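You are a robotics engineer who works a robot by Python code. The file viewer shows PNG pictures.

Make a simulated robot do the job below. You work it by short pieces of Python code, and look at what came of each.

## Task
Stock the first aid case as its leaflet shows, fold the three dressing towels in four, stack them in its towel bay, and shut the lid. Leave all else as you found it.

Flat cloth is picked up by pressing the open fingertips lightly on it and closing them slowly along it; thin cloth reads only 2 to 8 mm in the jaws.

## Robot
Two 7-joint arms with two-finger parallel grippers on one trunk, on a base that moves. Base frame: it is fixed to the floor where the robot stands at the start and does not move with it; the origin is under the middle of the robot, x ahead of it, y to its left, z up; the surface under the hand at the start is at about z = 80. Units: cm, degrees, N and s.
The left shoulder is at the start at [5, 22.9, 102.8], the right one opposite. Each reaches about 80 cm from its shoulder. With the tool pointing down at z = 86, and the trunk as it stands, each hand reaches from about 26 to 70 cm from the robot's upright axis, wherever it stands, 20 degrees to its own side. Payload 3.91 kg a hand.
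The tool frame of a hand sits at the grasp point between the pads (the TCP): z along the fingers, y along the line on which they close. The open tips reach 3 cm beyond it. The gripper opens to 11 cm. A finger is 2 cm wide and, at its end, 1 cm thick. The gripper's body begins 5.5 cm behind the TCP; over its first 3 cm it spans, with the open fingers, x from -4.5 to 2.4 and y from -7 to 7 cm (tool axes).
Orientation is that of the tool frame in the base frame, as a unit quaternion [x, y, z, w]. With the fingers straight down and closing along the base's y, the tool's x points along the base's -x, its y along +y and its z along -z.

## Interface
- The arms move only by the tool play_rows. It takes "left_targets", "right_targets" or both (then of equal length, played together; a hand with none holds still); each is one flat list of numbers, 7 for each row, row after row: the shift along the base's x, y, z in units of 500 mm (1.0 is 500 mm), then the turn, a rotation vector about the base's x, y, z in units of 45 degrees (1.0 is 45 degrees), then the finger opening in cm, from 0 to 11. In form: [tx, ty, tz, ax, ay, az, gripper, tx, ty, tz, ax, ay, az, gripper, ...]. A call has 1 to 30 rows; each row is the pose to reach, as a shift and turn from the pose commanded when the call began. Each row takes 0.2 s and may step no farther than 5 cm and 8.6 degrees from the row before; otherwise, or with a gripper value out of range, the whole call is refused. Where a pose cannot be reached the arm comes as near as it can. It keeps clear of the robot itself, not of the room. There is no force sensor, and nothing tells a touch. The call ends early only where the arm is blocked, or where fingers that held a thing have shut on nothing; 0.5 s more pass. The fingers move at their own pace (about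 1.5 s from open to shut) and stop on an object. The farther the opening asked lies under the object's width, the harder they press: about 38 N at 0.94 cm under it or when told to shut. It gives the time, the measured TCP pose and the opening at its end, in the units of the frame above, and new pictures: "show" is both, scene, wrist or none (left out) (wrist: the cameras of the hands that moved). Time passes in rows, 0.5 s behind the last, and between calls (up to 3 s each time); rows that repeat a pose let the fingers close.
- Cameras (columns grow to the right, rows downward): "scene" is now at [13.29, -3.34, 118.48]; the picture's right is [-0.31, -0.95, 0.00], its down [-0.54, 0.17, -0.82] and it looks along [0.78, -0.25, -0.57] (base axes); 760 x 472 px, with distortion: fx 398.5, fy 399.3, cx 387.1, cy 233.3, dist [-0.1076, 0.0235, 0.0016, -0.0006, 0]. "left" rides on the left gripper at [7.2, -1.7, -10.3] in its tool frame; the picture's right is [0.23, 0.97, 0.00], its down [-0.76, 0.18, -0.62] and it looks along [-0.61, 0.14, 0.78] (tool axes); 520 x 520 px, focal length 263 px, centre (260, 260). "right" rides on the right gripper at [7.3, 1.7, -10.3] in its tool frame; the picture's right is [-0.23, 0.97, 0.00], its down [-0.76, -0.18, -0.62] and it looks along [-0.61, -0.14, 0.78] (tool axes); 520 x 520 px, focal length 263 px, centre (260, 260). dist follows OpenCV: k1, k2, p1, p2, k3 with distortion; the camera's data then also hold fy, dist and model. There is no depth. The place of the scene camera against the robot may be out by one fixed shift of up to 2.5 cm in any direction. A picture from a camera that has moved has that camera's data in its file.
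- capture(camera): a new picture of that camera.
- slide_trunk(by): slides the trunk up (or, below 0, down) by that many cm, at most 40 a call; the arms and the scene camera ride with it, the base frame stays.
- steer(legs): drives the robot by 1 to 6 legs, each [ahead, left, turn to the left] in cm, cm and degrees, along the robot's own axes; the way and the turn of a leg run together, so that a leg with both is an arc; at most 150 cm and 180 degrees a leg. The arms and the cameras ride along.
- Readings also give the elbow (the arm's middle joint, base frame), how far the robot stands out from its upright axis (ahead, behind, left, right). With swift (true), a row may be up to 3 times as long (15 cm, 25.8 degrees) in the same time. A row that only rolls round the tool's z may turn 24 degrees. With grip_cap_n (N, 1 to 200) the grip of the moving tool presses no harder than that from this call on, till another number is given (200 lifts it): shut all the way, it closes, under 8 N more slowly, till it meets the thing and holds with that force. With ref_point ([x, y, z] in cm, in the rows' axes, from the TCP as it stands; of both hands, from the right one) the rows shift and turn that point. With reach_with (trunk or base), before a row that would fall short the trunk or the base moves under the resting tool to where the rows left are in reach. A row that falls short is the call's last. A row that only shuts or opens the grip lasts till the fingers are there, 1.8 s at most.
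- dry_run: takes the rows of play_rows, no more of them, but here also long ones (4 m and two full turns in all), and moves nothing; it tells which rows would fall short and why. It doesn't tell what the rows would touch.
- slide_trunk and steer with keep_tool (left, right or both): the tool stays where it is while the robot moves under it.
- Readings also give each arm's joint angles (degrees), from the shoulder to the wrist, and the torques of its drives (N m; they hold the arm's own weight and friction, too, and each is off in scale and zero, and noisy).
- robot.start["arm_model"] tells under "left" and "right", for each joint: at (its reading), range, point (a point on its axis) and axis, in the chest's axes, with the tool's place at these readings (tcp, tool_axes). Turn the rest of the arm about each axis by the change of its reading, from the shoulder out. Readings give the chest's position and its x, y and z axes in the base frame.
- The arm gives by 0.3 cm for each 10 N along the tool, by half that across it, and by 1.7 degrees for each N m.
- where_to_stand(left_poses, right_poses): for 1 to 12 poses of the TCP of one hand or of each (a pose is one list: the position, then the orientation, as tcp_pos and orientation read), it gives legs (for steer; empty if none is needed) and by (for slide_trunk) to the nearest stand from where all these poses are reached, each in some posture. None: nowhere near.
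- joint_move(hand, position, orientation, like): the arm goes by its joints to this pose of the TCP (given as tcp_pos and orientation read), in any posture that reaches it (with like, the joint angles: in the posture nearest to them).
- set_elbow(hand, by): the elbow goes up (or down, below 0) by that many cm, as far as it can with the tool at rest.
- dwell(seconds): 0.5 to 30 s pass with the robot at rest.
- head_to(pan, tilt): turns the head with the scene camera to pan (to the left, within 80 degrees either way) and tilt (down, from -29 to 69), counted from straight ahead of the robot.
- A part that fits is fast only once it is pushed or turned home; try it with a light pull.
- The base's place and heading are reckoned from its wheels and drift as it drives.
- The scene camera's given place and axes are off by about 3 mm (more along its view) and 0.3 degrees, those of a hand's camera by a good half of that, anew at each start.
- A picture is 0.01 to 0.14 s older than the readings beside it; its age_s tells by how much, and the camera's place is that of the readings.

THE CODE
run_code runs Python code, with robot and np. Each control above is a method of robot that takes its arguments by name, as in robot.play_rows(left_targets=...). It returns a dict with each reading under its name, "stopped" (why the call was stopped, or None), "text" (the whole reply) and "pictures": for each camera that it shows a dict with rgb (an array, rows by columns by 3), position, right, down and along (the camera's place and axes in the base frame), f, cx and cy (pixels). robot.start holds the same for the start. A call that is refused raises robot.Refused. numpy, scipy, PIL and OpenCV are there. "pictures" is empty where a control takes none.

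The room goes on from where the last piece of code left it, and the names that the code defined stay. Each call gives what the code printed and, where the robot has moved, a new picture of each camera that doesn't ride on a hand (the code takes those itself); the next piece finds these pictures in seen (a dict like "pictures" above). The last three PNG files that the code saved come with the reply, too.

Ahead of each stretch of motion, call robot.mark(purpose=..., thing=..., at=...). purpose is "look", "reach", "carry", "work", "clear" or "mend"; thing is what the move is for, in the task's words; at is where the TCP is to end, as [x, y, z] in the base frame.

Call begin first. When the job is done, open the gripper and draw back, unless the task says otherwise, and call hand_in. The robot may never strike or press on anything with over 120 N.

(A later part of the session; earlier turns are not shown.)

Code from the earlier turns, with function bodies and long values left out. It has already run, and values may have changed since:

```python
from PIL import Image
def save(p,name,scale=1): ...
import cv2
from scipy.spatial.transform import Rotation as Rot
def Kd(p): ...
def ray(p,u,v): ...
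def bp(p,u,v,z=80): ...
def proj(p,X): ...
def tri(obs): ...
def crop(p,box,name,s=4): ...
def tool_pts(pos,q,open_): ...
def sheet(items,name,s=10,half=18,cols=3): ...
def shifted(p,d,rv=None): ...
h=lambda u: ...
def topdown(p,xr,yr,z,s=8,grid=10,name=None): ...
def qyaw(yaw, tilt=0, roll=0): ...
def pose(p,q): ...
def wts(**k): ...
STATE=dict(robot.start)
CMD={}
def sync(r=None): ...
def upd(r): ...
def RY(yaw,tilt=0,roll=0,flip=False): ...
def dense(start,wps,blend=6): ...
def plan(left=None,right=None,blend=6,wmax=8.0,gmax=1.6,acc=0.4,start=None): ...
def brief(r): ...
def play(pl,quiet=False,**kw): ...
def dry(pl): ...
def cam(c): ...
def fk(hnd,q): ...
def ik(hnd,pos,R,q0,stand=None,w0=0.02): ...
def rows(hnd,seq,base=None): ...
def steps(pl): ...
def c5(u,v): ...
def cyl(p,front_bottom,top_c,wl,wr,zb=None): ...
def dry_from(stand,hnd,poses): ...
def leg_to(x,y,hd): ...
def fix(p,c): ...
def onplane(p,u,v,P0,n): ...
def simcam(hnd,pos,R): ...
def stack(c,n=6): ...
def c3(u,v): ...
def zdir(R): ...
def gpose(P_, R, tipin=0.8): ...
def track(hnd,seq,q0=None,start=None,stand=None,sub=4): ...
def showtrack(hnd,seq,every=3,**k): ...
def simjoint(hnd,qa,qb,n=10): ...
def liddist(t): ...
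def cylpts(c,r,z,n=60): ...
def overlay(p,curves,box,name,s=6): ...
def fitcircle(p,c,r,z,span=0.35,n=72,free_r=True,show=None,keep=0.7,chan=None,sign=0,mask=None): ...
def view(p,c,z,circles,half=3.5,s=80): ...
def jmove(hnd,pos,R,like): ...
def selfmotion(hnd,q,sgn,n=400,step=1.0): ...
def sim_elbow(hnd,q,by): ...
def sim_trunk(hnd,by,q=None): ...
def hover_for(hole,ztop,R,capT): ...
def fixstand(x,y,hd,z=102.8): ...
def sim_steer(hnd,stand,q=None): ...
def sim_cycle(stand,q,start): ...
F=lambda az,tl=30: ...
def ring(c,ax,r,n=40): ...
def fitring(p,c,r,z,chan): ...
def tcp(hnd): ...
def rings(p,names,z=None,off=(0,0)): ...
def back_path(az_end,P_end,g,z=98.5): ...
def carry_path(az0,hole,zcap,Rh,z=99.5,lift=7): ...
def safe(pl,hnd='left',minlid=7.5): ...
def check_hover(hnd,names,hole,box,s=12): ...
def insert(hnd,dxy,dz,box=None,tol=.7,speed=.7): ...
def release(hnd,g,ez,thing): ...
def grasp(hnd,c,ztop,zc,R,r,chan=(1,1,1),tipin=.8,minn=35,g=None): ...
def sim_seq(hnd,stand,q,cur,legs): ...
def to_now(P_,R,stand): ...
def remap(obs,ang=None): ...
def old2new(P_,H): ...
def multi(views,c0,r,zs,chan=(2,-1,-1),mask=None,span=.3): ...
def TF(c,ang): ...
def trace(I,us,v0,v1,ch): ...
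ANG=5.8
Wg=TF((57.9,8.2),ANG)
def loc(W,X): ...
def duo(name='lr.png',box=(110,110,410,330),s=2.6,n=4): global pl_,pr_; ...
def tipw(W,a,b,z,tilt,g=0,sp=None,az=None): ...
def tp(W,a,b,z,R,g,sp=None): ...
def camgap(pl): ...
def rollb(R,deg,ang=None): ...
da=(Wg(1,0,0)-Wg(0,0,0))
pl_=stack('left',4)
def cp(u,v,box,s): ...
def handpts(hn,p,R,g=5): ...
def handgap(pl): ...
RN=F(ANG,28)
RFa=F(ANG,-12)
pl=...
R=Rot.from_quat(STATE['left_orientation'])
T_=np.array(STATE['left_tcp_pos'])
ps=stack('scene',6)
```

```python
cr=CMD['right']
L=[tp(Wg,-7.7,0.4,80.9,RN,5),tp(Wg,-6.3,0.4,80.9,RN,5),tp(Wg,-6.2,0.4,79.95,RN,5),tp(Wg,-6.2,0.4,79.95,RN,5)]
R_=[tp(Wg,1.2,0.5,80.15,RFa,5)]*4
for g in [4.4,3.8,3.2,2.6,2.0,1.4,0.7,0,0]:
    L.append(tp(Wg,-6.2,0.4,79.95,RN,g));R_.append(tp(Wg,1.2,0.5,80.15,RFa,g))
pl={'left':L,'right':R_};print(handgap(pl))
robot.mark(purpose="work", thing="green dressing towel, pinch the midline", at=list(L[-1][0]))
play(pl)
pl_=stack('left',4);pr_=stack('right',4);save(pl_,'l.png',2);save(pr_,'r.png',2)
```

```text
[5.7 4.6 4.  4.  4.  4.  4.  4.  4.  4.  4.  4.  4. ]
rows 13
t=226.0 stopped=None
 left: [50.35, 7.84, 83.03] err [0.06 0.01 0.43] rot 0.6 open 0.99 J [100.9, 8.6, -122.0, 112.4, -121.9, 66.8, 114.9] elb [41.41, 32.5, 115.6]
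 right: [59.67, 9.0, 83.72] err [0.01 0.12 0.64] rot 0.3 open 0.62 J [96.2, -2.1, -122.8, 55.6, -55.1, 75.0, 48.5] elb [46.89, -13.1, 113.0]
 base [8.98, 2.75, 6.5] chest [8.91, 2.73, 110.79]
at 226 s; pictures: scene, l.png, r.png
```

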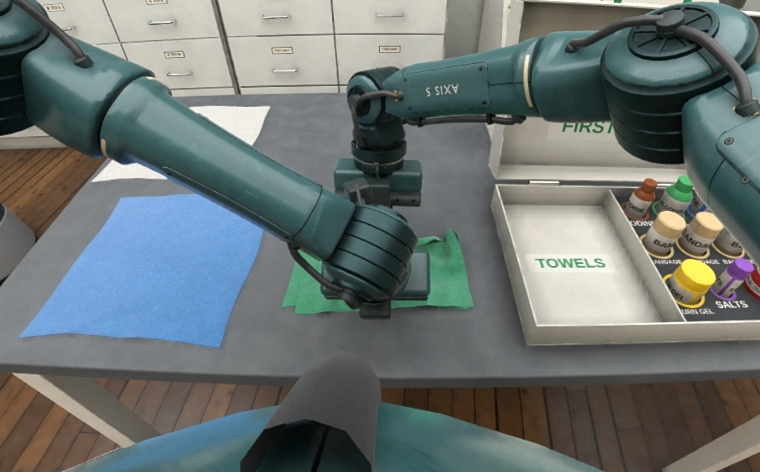

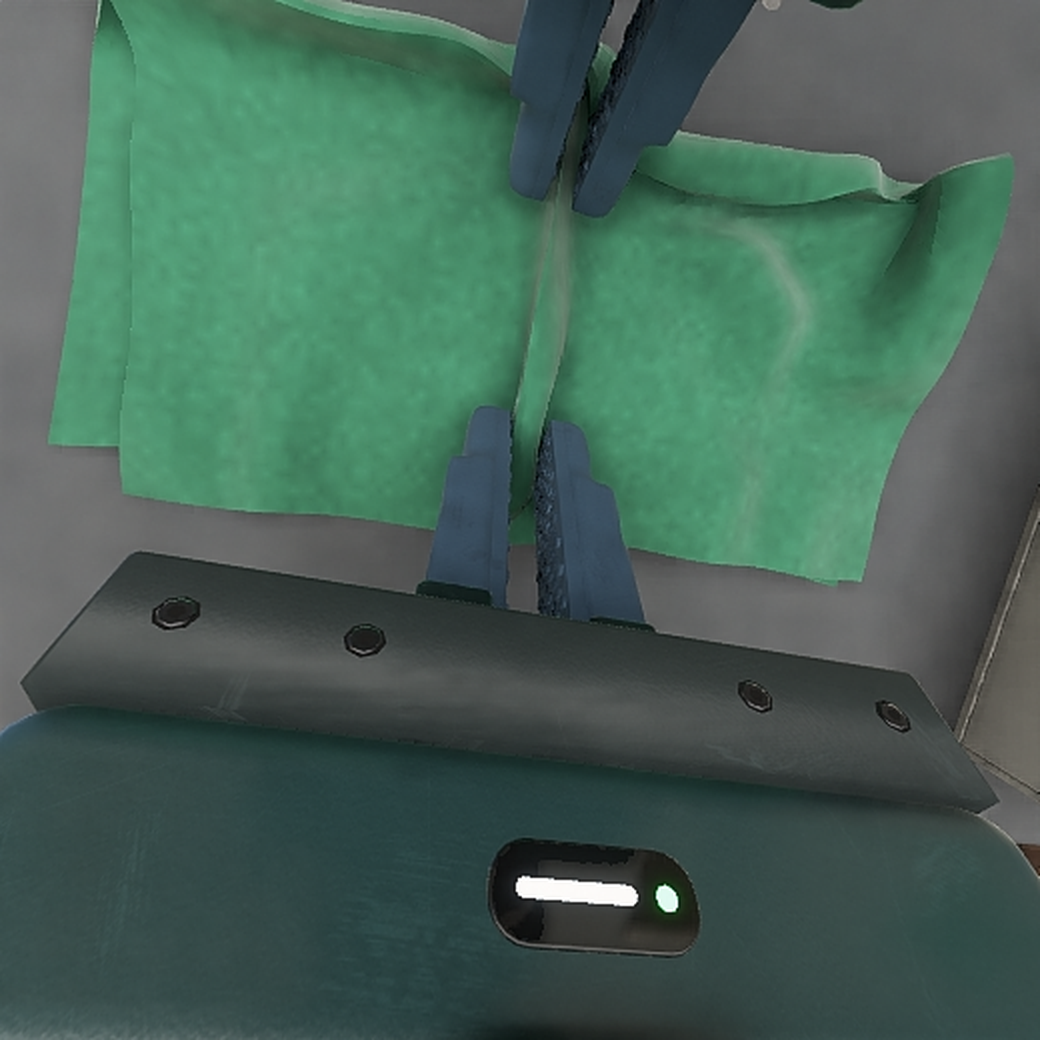

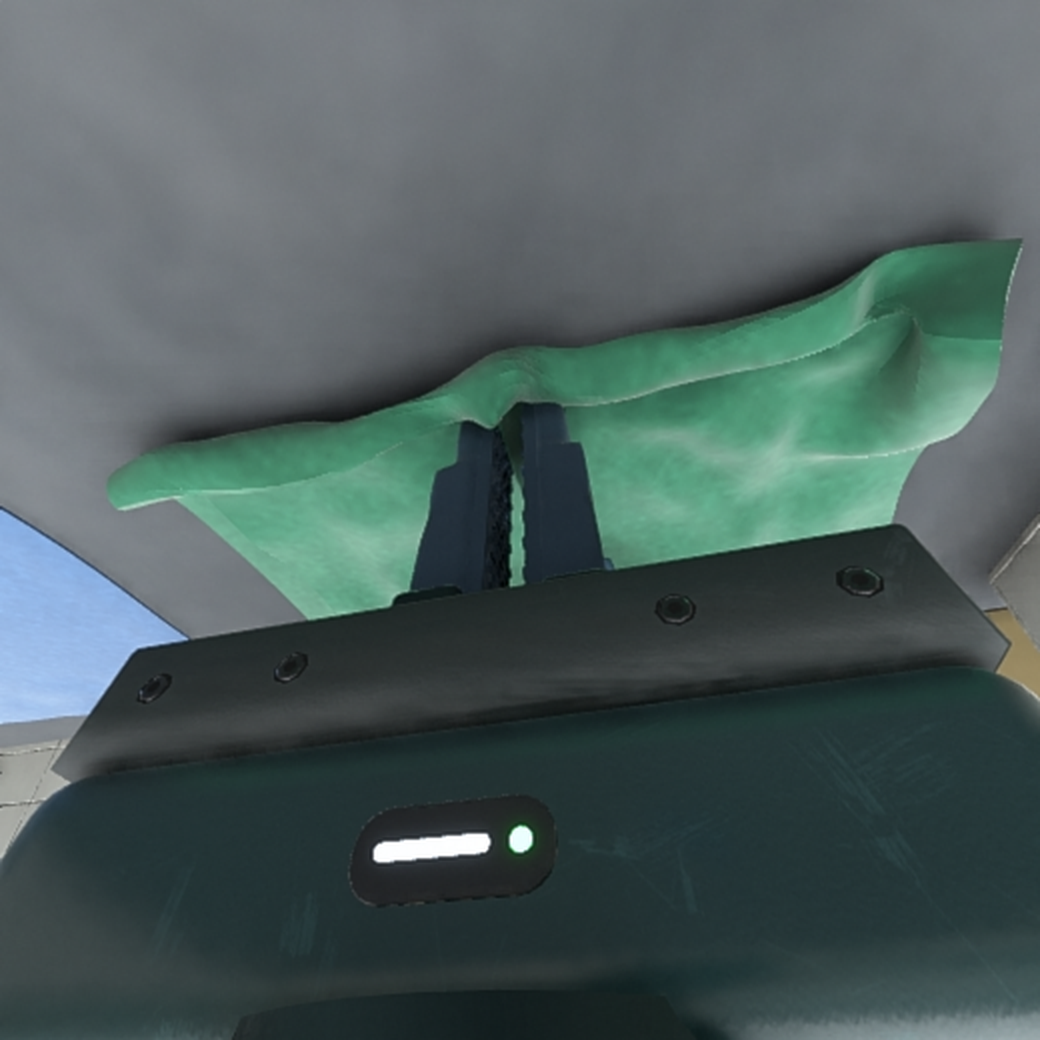

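```python
def rolla(R,deg,ang=None):
    a=np.radians(ANG if ang is None else ang);return Rot.from_rotvec(np.radians(deg)*np.array([np.cos(a),np.sin(a),0]))*R
print(zdir(rolla(RN,20)))
def pair(W,a0,seq,g=0,da=7.4,db=0.1,dz=0.2,RN_=None,RF_=None):
    RN_=RN_ or RN;RF_=RF_ or RFa
    return dict(left=[tp(W,a0+s[0],s[1],s[2],rolla(RN_,s[3]),g,s[4]) for s in seq],right=[tp(W,a0+da+s[0],s[1]+db,s[2]+dz,rolla(RF_,s[3]),g,s[4]) for s in seq])
for nm,seq in (('right',[(0,1.5,87,0,2.8),(0,2,95,0,3),(0,-2,91,5,2.6),(0,-7,84.7,14,2.6),(0,-12.5,81.2,22,2.4)]),
               ('left',[(0,-3,87,0,2.8),(0,-11,95,0,3),(0,-9.5,91,-8,2.6),(0,-4,84.7,-24,2.6),(0,1.5,81.2,-40,2.4)])):
    pl=plan(**pair(Wg,-6.2,seq),blend=2.5);print(nm,dry(pl)[:300],handgap(pl).min())
    for hn in('left','right'):
        t=track(hn,pl[hn]);Q=np.array([a[0] for a in t]);print('  ',hn,t[-1][0].round(),Q.min(0).round(),Q.max(0).round(),'err',round(max(a[2] for a in t),2),liddist(t).min())
```

```text
[ 0.44  0.35 -0.83]
right every row is in reach 4.0
   left [  85.  -23. -108.   71. -116.   96.   91.] [  85.  -23. -121.   71. -120.   67.   91.] [ 117.   16. -108.  118.  -99.   96.  114.] err 0.02 31.4
   right [  95.   31. -117.   75.  -52.   65.   28.] [  95.   -2. -122.   55.  -55.   65.   28.] [ 109.   31. -117.   75.  -49.   87.   50.] err 0.02 9.9
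left right hand would fall short: row 14, 15, 16 (row 14: joint 2 at its end (1 is at the shoulder); short by 0.4 cm and 1.0 degrees; no clear posture reaches the last pose from here; it does with the base 7.1 cm ahead and 7.1 to the left; it does with the tool turned by [23.0, -17.0, 10.0] degrees about 3.9
   left [  85.   40. -116.  123. -157.   36.  128.] [  85.   -4. -121.   98. -157.   36.  103.] [ 112.   40. -104.  123.  -98.   77.  128.] err 0.02 35.2
   right [  77.  -22.  -93.   28. -113.  113.   53.] [  77.  -22. -132.   22. -113.   75.   45.] [113.  16. -90.  72. -52. 113.  53.] err 3.2 16.0
at 226 s; pictures: scene
```

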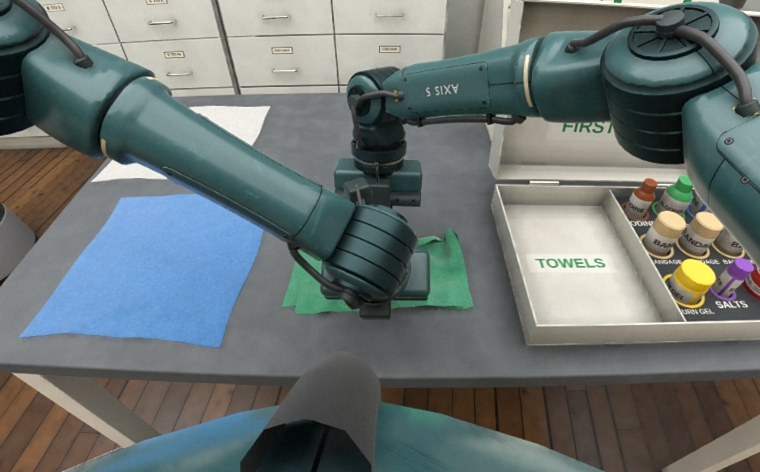

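```python
robot.mark(purpose="work", thing="green dressing towel, second fold", at=list(Wg(-7.6,2.5,97.8)))
pl=plan(**pair(Wg,-6.2,[(0,1,86,0,2.4),(0,2.6,95.2,0,3)]),blend=2.5)
safe(pl,'left');safe(pl,'right',8.5)
play(pl)
pl_=stack('left',4);pr_=stack('right',4);save(pl_,'l.png',2);save(pr_,'r.png',2)
```

```text
model end q [ 118.   19. -110.  119.  -99.   73.  101.] elb [ 37.  37. 124.] elb zmin 116 lid 37.4 maxerr 0.01 every row is in reach
model end q [ 109.   -4. -116.   52.  -49.   90.   49.] elb [ 45. -12. 120.] elb zmin 113 lid 21.3 maxerr 0.02 every row is in reach
rows 7
t=227.9 stopped=None
 left: [50.15, 10.08, 97.89] err [0.08 0.06 0.04] rot 0.2 open 0.97 J [118.3, 19.0, -109.6, 118.9, -99.7, 72.4, 100.8] elb [36.89, 37.29, 124.51]
 right: [59.39, 11.14, 98.45] err [-0.05  0.07  0.12] rot 0.3 open 0.28 J [109.2, -3.4, -115.2, 53.0, -49.4, 89.6, 49.8] elb [45.4, -12.49, 120.2]
 base [8.98, 2.75, 6.5] chest [9.03, 2.73, 110.85]
at 228 s; pictures: scene, l.png, r.png
```

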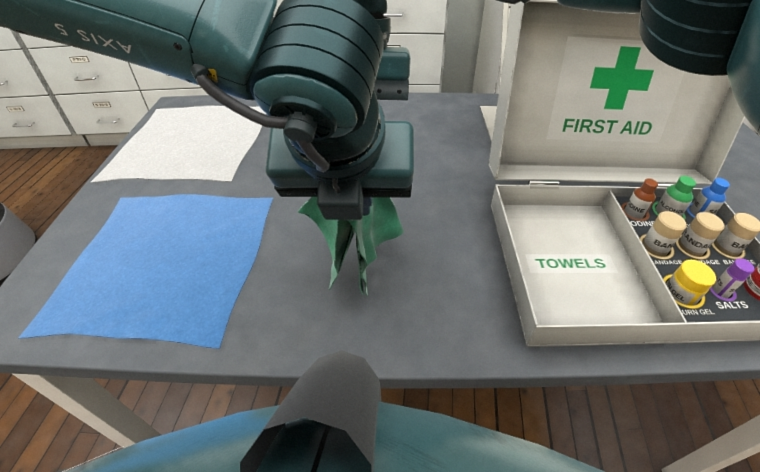

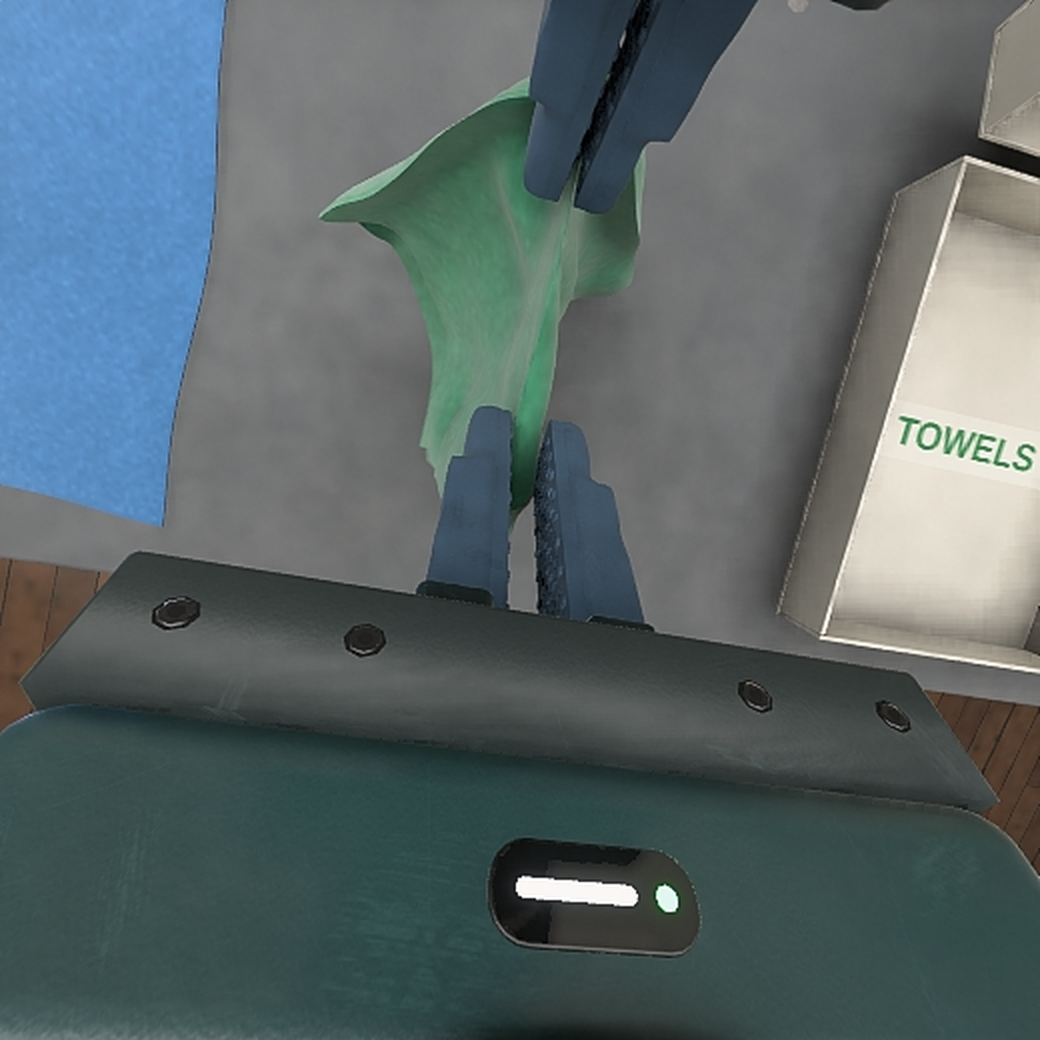

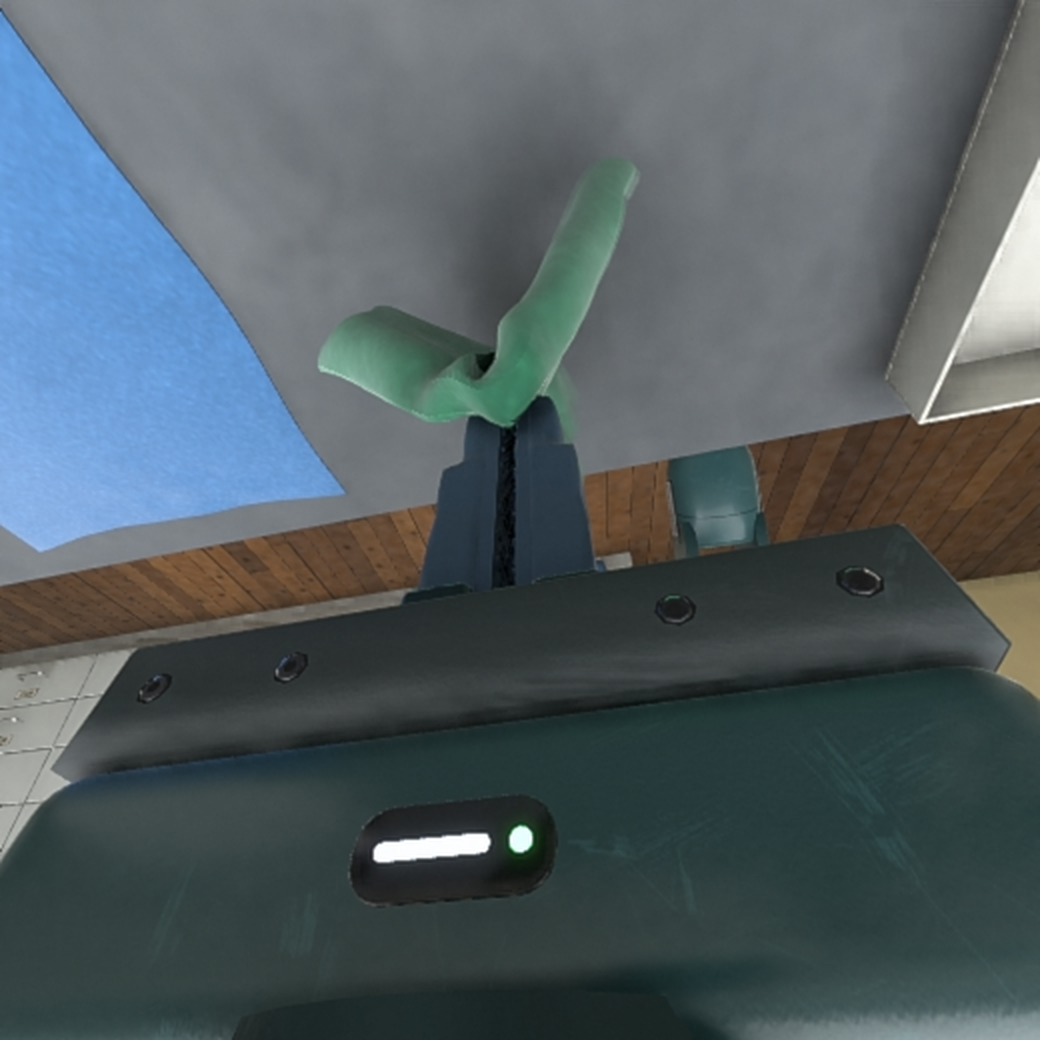

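```python
def casegap(pl,W=None):
    W=W or Wg;o=W(0,0,0);u=W(1,0,0)-o;v=W(0,1,0)-o
    boxes=[([-13.7,-19,79],[12.4,-18.4,84.4]),([-13.7,-56,79],[-13.1,-18.4,84.4]),([11.8,-56,79],[12.4,-18.4,84.4]),([-13.7,-37.9,79],[12.4,-37.2,84.4]),([-12,-56,79],[11,-38.8,88.6])]
    out={}
    for hn,seq in pl.items():
        r=[]
        for a in seq:
            X=handpts(hn,*a);p,R,g=a
            X=np.vstack([X,p+R.apply([[x,y*(g/2+(1 if z>1 else 1.7)),z] for x in(-1,1) for y in(-1,1) for z in np.arange(-5.5,3.1,.5)])])-o;X=np.c_[X@u,X@v,X[:,2]]
            d=[np.linalg.norm(X-np.clip(X,lo,hi),axis=1).min() for lo,hi in boxes]
            ln=np.radians(10.5);Y=X-[12.7,-18.4,84.6];c=np.c_[Y@[np.sin(ln),0,np.cos(ln)],Y@[np.cos(ln),0,-np.sin(ln)],-Y[:,1]]
            d.append(np.linalg.norm(c-np.clip(c,0,[26.2,5.5,37.8]),axis=1).min());r.append(d)
        out[hn]=np.min(r,0).round(1)
    return out
pl=plan(**pair(Wg,-6.2,[(0,5.5,93.3,22,2.6),(0,-1.5,89.3,22,2.6),(0,-7.5,84.6,22,2.4),(0,-11.8,81.3,22,2.2)]),blend=2.5)
print(casegap(pl),handgap(pl).min())
safe(pl,'left');safe(pl,'right',8.5)
play(pl)
pl_=stack('left',4);pr_=stack('right',4);save(pl_,'l.png',2);save(pr_,'r.png',2)
```

```text
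{'left': array([ 0.8,  1.1, 18. , 17.1, 17.3, 18.4]), 'right': array([ 2.4, 12.9,  5. , 17.3, 17.4,  0. ])} 4.0
model end q [  89.  -23. -111.   73. -111.   93.   93.] elb [ 41.  16. 110.] elb zmin 110 lid 31.4 maxerr 0.02 every row is in reach
model end q [  94.   31. -115.   76.  -53.   65.   30.] elb [ 46. -31. 112.] elb zmin 112 lid 9.9 maxerr 0.01 every row is in reach
rows 13
t=232.8 stopped=None
 left: [51.63, -5.19, 83.82] err [0.01 0.11 0.06] rot 0.5 open 0.97 J [91.8, -23.5, -114.1, 73.6, -107.7, 90.7, 93.7] elb [40.49, 15.3, 110.79]
 right: [60.84, -4.22, 84.28] err [-0.17  0.13  0.06] rot 0.6 open 0.28 J [94.9, 30.8, -116.0, 76.3, -53.3, 64.6, 29.8] elb [45.59, -30.49, 112.31]
 base [8.98, 2.75, 6.5] chest [8.98, 2.75, 110.8]
at 233 s; pictures: scene, l.png, r.png
```

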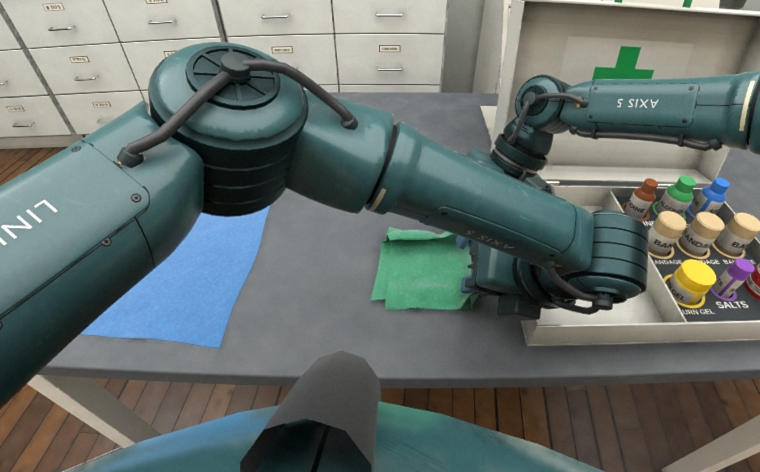

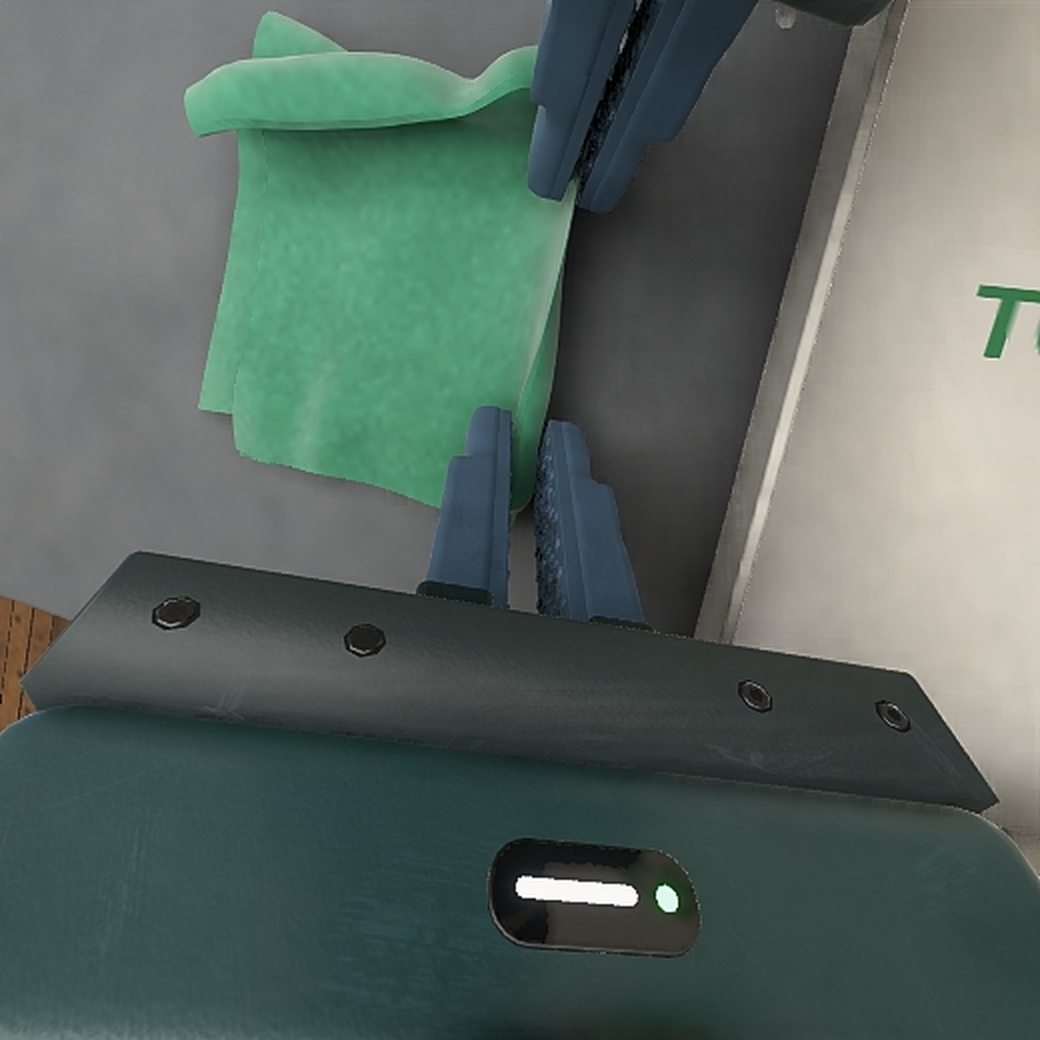

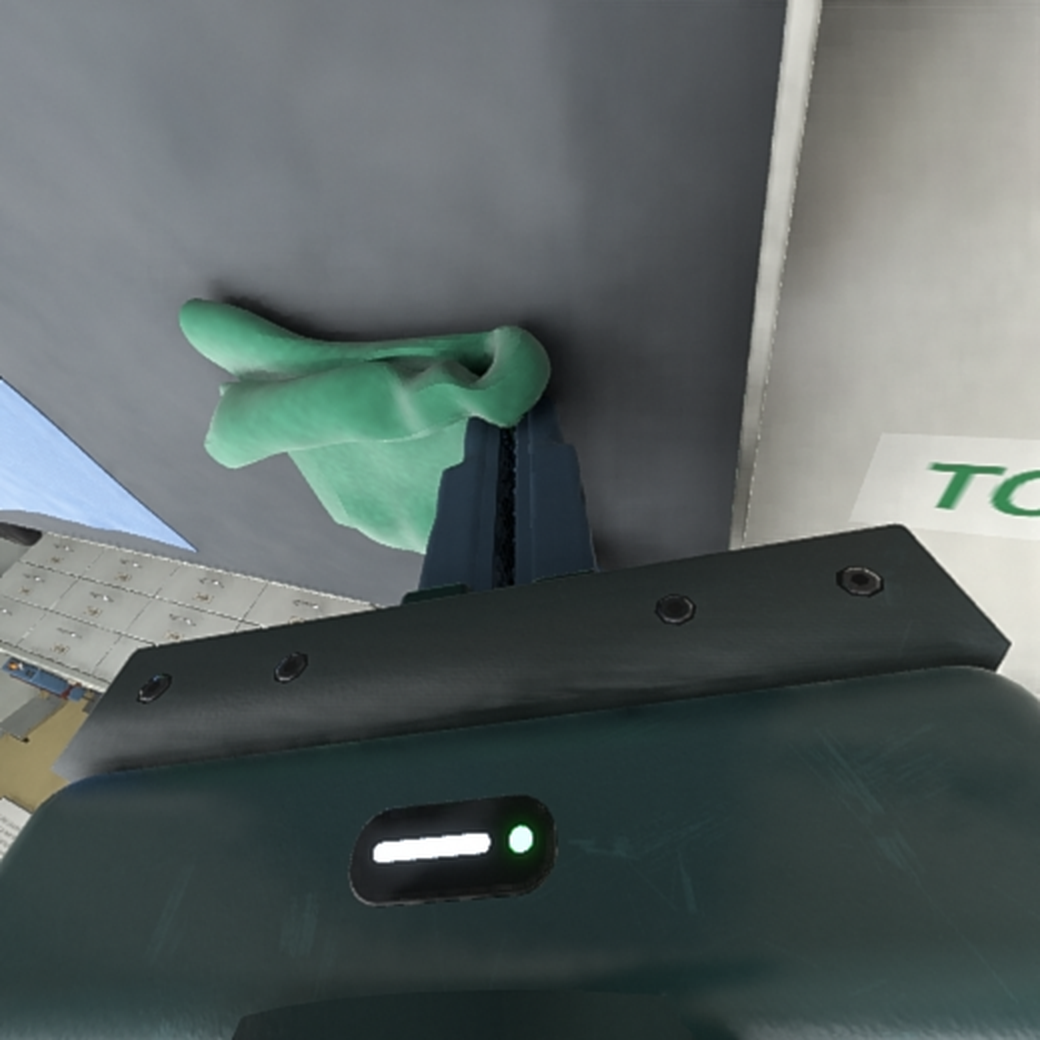

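```python
ps2=stack('scene',6)
a=Image.fromarray(ps['rgb']).crop((470,0,760,360)).resize((725,900),Image.BICUBIC);b=Image.fromarray(ps2['rgb']).crop((470,0,760,360)).resize((725,900),Image.BICUBIC)
o=Image.new('RGB',(1450,900));o.paste(a,(0,0));o.paste(b,(725,0));o.save('c.png')
def shift(A,B,box):
    f=lambda p:cv2.cvtColor(p['rgb'][box[1]:box[3],box[0]:box[2]],cv2.COLOR_RGB2GRAY).astype(np.float32)
    return np.round(cv2.phaseCorrelate(f(A),f(B),cv2.createHanningWindow((box[2]-box[0],box[3]-box[1]),cv2.CV_32F))[0],2)
print('lid',shift(ps,ps2,(560,110,660,140)),'case',shift(ps,ps2,(660,230,760,330)),'table/cabinet',shift(ps,ps2,(330,0,470,90)))
print(STATE['right_joint torques'],STATE['left_joint torques'])
```

```text
lid [13.99 -8.51] case [ 0.75 -0.02] table/cabinet [-0.18 -0.76]
[15.04, 1.86, 4.75, -2.54, -0.09, -0.52, 0.12] [10.46, -2.08, 5.66, -0.35, 0.25, -0.01, 0.04]
at 233 s; pictures: c.png
```

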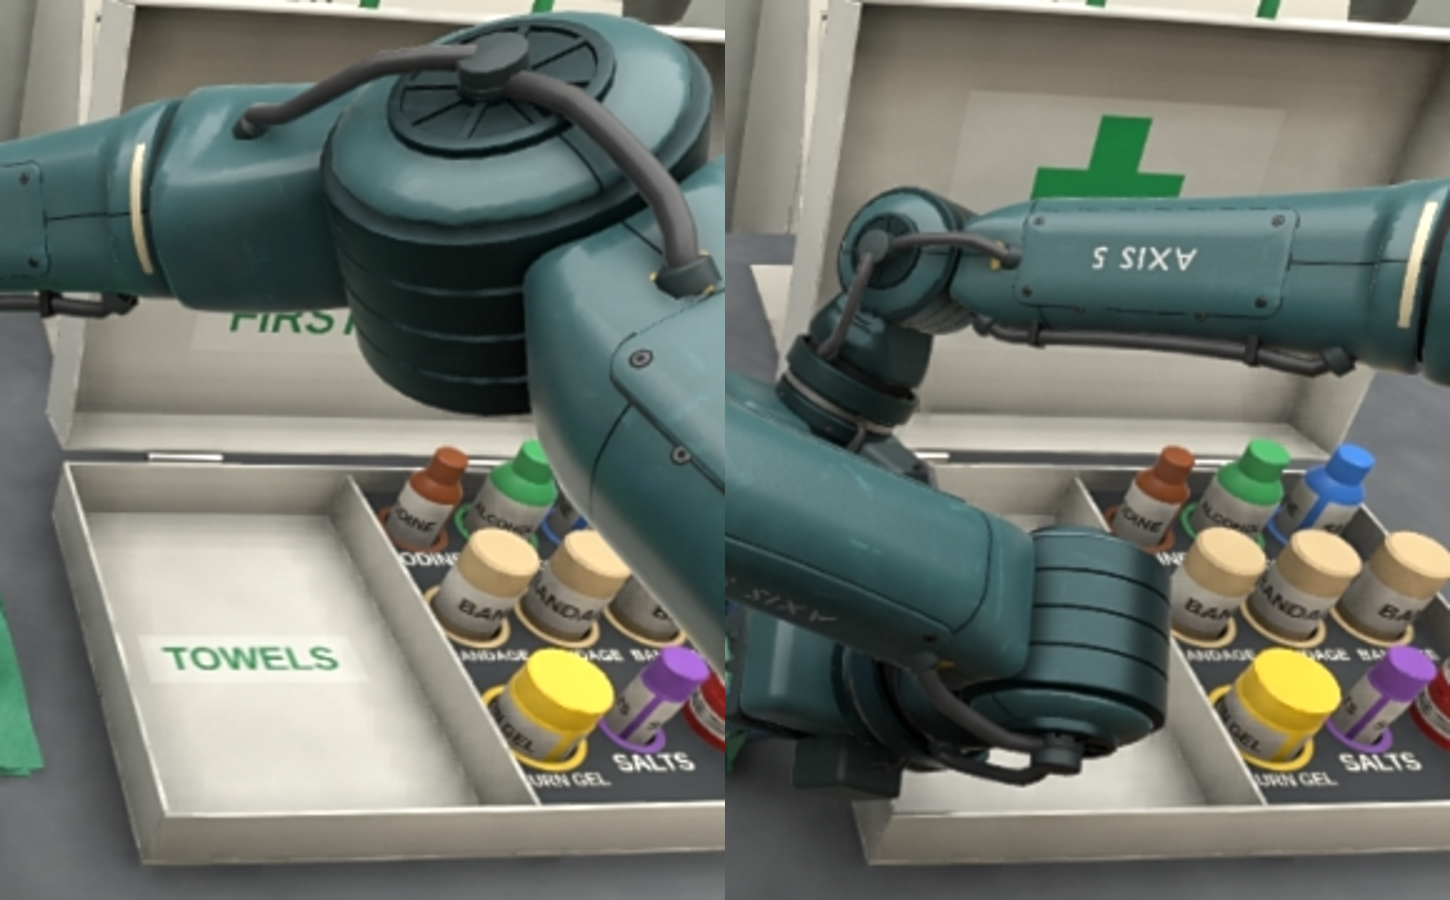

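```python
robot.mark(purpose="clear", thing="green dressing towel", at=list(Wg(-7,-4,95)))
cl,cr=CMD['left'],CMD['right']
st={'left':[cl[0],cl[1],2.3],'right':[cr[0]-.2*da,cr[1],1.9]}
p2=plan(left=[tp(Wg,-6.6,-12,85.5,rolla(RN,14),3.2,2.2),tp(Wg,-9,-2,90,RN,4,3.5),tp(Wg,-8,12,92,F(ANG-30,18),5)],right=[tp(Wg,0.2,-11.9,85.7,rolla(F(ANG,-10),14),3.2,2.2),tp(Wg,-1.5,-11,90,F(ANG+10,-4),4,3.5),tp(Wg,-5,-11,92,F(ANG+45,5),5)],start=st,blend=2)
pl={hn:[tuple(st[hn])]+p2[hn] for hn in st}
print(casegap({k:v[2:] for k,v in pl.items()}),handgap(pl))
safe(pl,'left');safe(pl,'right',8.5);assert handgap(pl).min()>2.8
play(pl)
pl_=stack('left',4);pr_=stack('right',4);save(pl_,'l.png',2);save(pr_,'r.png',2)
ps=stack('scene',6);crop(ps,(340,205,520,335),'c.png',7)
```

```text
{'left': array([ 3. ,  4.5, 17.9, 18.9, 19.3, 18.8]), 'right': array([ 3.2, 12.8,  8.9, 19.1, 19.4,  1.5])} [ 3.8  3.7  3.3  3.1  3.4  3.6  4.8  5.7  7.7 10.2 12.5 14.1]
model end q [ 104.   47. -101.  126.  -97.   72.   50.] elb [ 31.  50. 116.] elb zmin 110 lid 31.4 maxerr 0.02 every row is in reach
model end q [ 118.   32. -118.  108.  -73.   67.   23.] elb [ 43. -32. 123.] elb zmin 112 lid 10.1 maxerr 0.02 every row is in reach
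rows 12
t=235.7 stopped=None
 left: [47.95, 19.66, 94.93] err [ 0.07 -0.05  0.08] rot 0.2 open 4.9 J [105.4, 46.5, -102.7, 125.4, -95.8, 70.7, 49.5] elb [30.91, 49.59, 116.5]
 right: [53.82, -3.44, 94.97] err [-0.05  0.01 -0.02] rot 0.3 open 5.01 J [118.2, 32.0, -118.9, 107.8, -72.4, 66.8, 22.6] elb [42.62, -31.5, 122.81]
 base [8.98, 2.75, 6.5] chest [9.03, 2.72, 110.84]
at 236 s; pictures: scene, l.png, r.png, c.png
```

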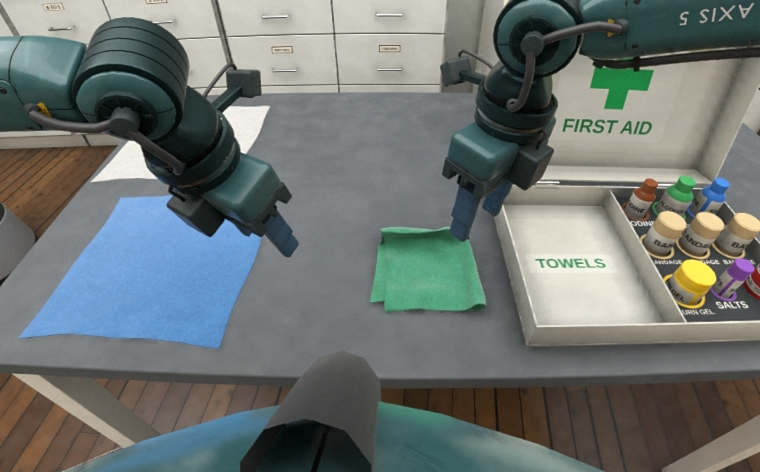

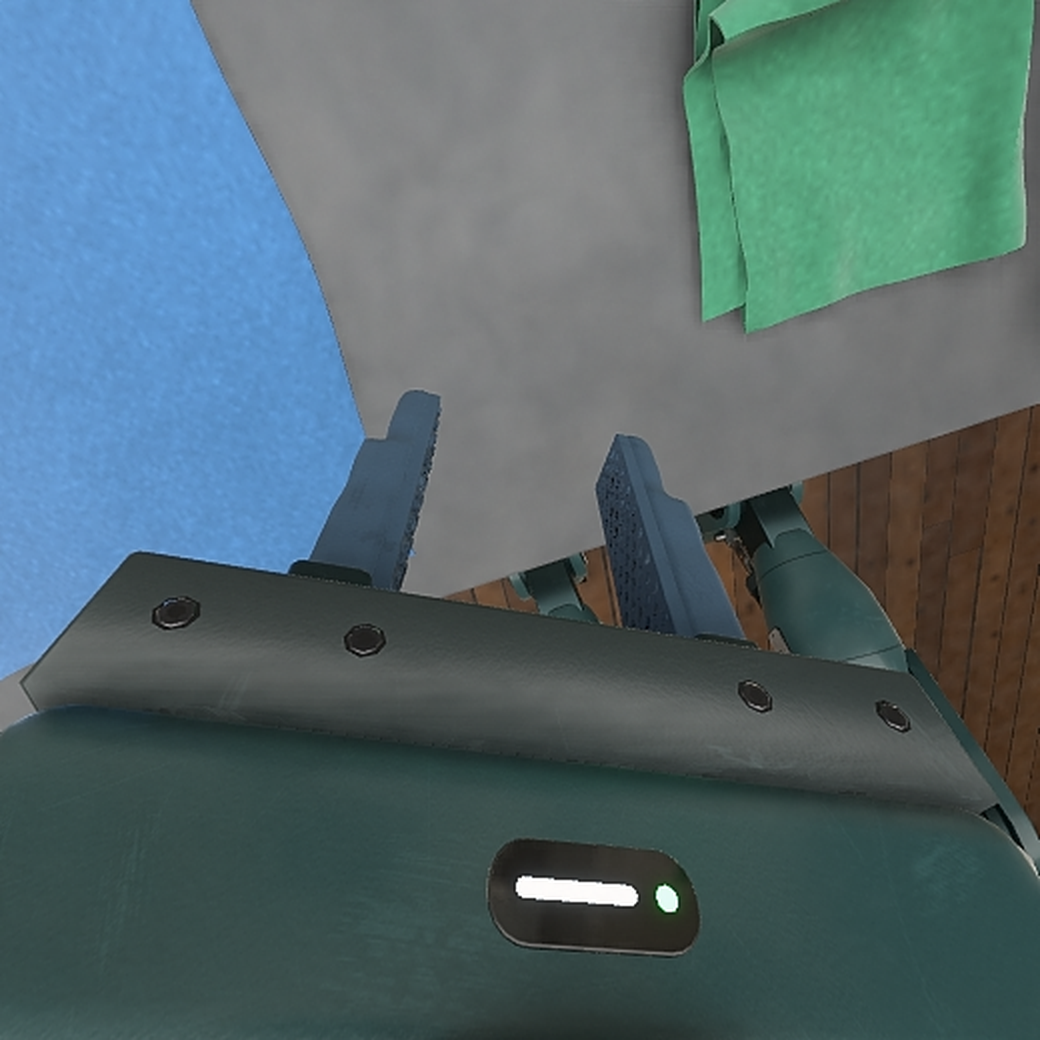

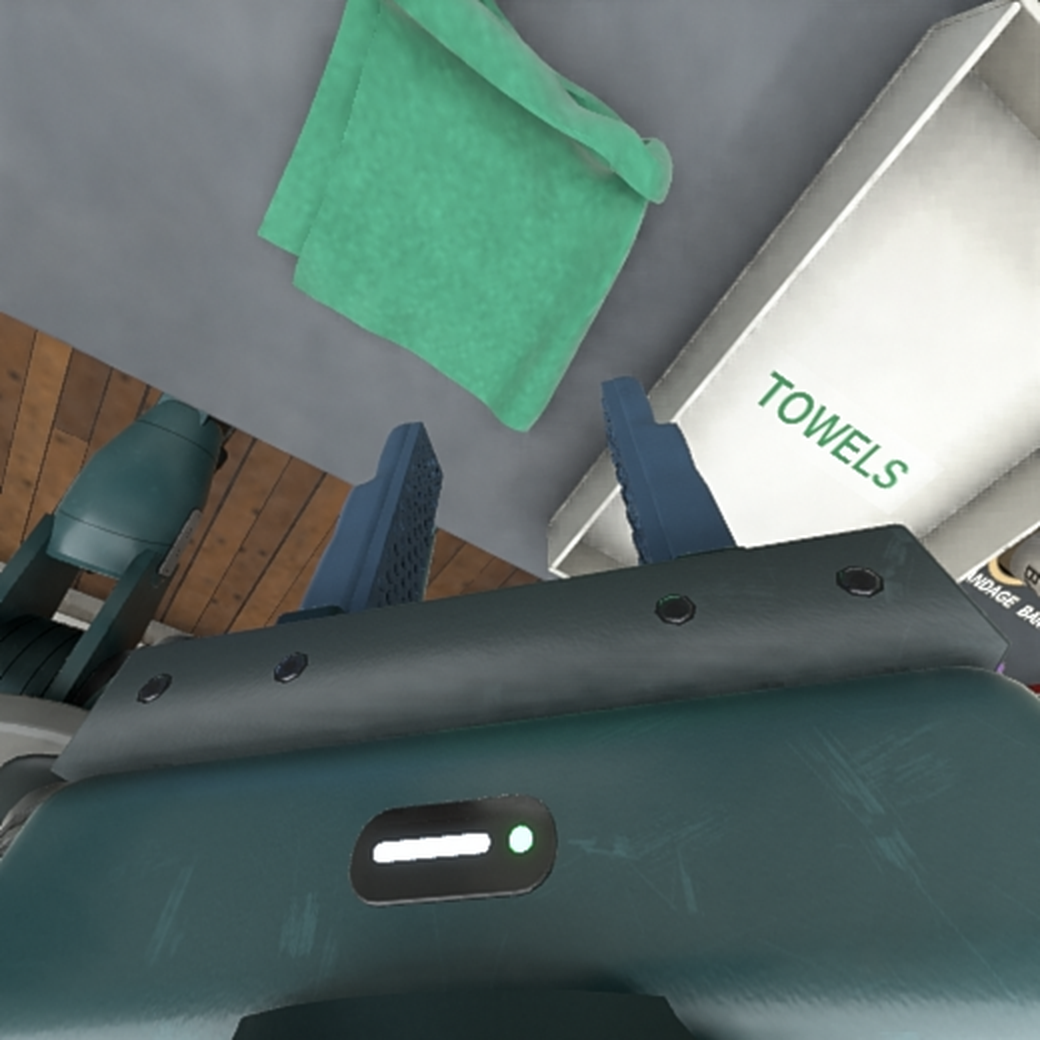

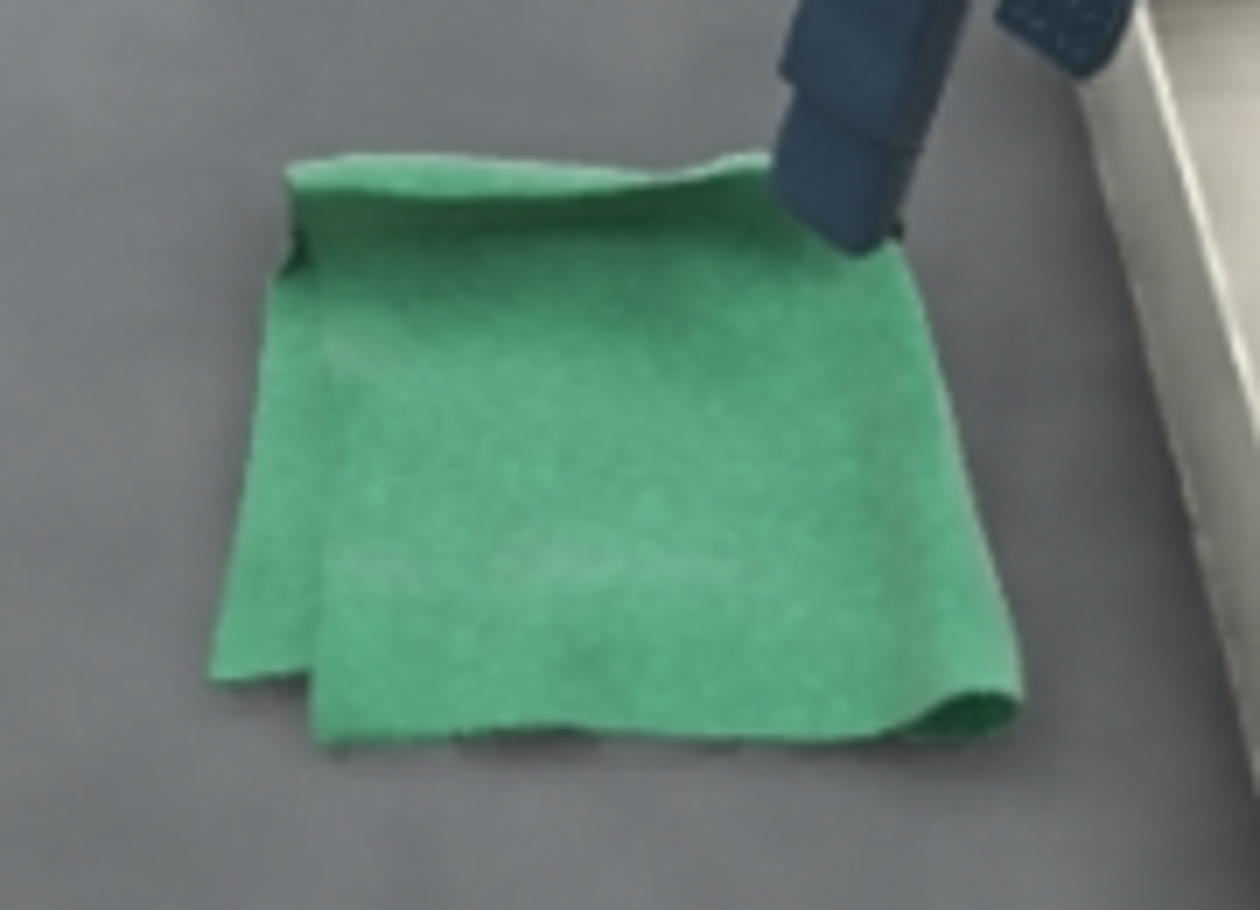

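```python
bx=(340,205)
X,e=tri([(ps,*cp(290,178,bx,7)),(pl_,h(712),h(14))]);print('bead left top',loc(Wg,X),e)
X,e=tri([(ps,*cp(315,742,bx,7)),(pl_,h(747),h(331)),(pr_,h(294),h(283))]);print('top corner',loc(Wg,X),e)
X,e=tri([(ps,*cp(208,681,bx,7)),(pl_,h(702),h(321)),(pr_,h(259),h(235))]);print('2nd corner',loc(Wg,X),e)
X,e=tri([(ps,*cp(1015,700,bx,7)),(pl_,h(1024),h(245)),(pr_,h(527),h(430))]);print('spine near',loc(Wg,X),e)
for u,v,z in((15,374,76),(50,377,76),(135,446,40),(160,435,40),(135,446,30),(160,435,30)):print((u,v,z),bp(ps,u,v,z).round(1))
for u,v in((548,570),(720,512),(790,490)):print('wheel',bp(pl_,h(u),h(v),10).round(1),bp(pl_,h(u),h(v),25).round(1))
for z in(25,35):print('bin',bp(ps,34,235,z).round(),bp(ps,2,205,z).round())
print(STATE['stands out']);save(ps,'s.png',2)
```

```text
bead left top [ 3.21  0.05 82.37] [0.14, 0.14]
top corner [-8.95 -0.77 79.68] [0.07, 0.12, 0.13]
2nd corner [-7.77  1.28 79.77] [0.16, 0.22, 0.25]
spine near [ -8.89 -13.61  81.  ] [0.15, 0.2, 0.08]
(15, 374, 76) [35.  54.7 76. ]
(50, 377, 76) [35.4 49.4 76. ]
(135, 446, 40) [36.7 56.1 40. ]
(160, 435, 40) [39.6 51.9 40. ]
(135, 446, 30) [38.7 62.4 30. ]
(160, 435, 30) [42.  57.8 30. ]
wheel [ 2.6 17.3 10. ] [10.3 17.6 25. ]
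wheel [  7.  -19.2  10. ] [ 14.  -13.2  25. ]
wheel [  8.4 -33.7  10. ] [ 15.2 -25.4  25. ]
bin [102. 146.  25.] [116. 176.  25.]
bin [ 93. 132.  35.] [106. 158.  35.]
[52.0, 30.0, 50.0, 45.0]
at 236 s; pictures: s.png
```

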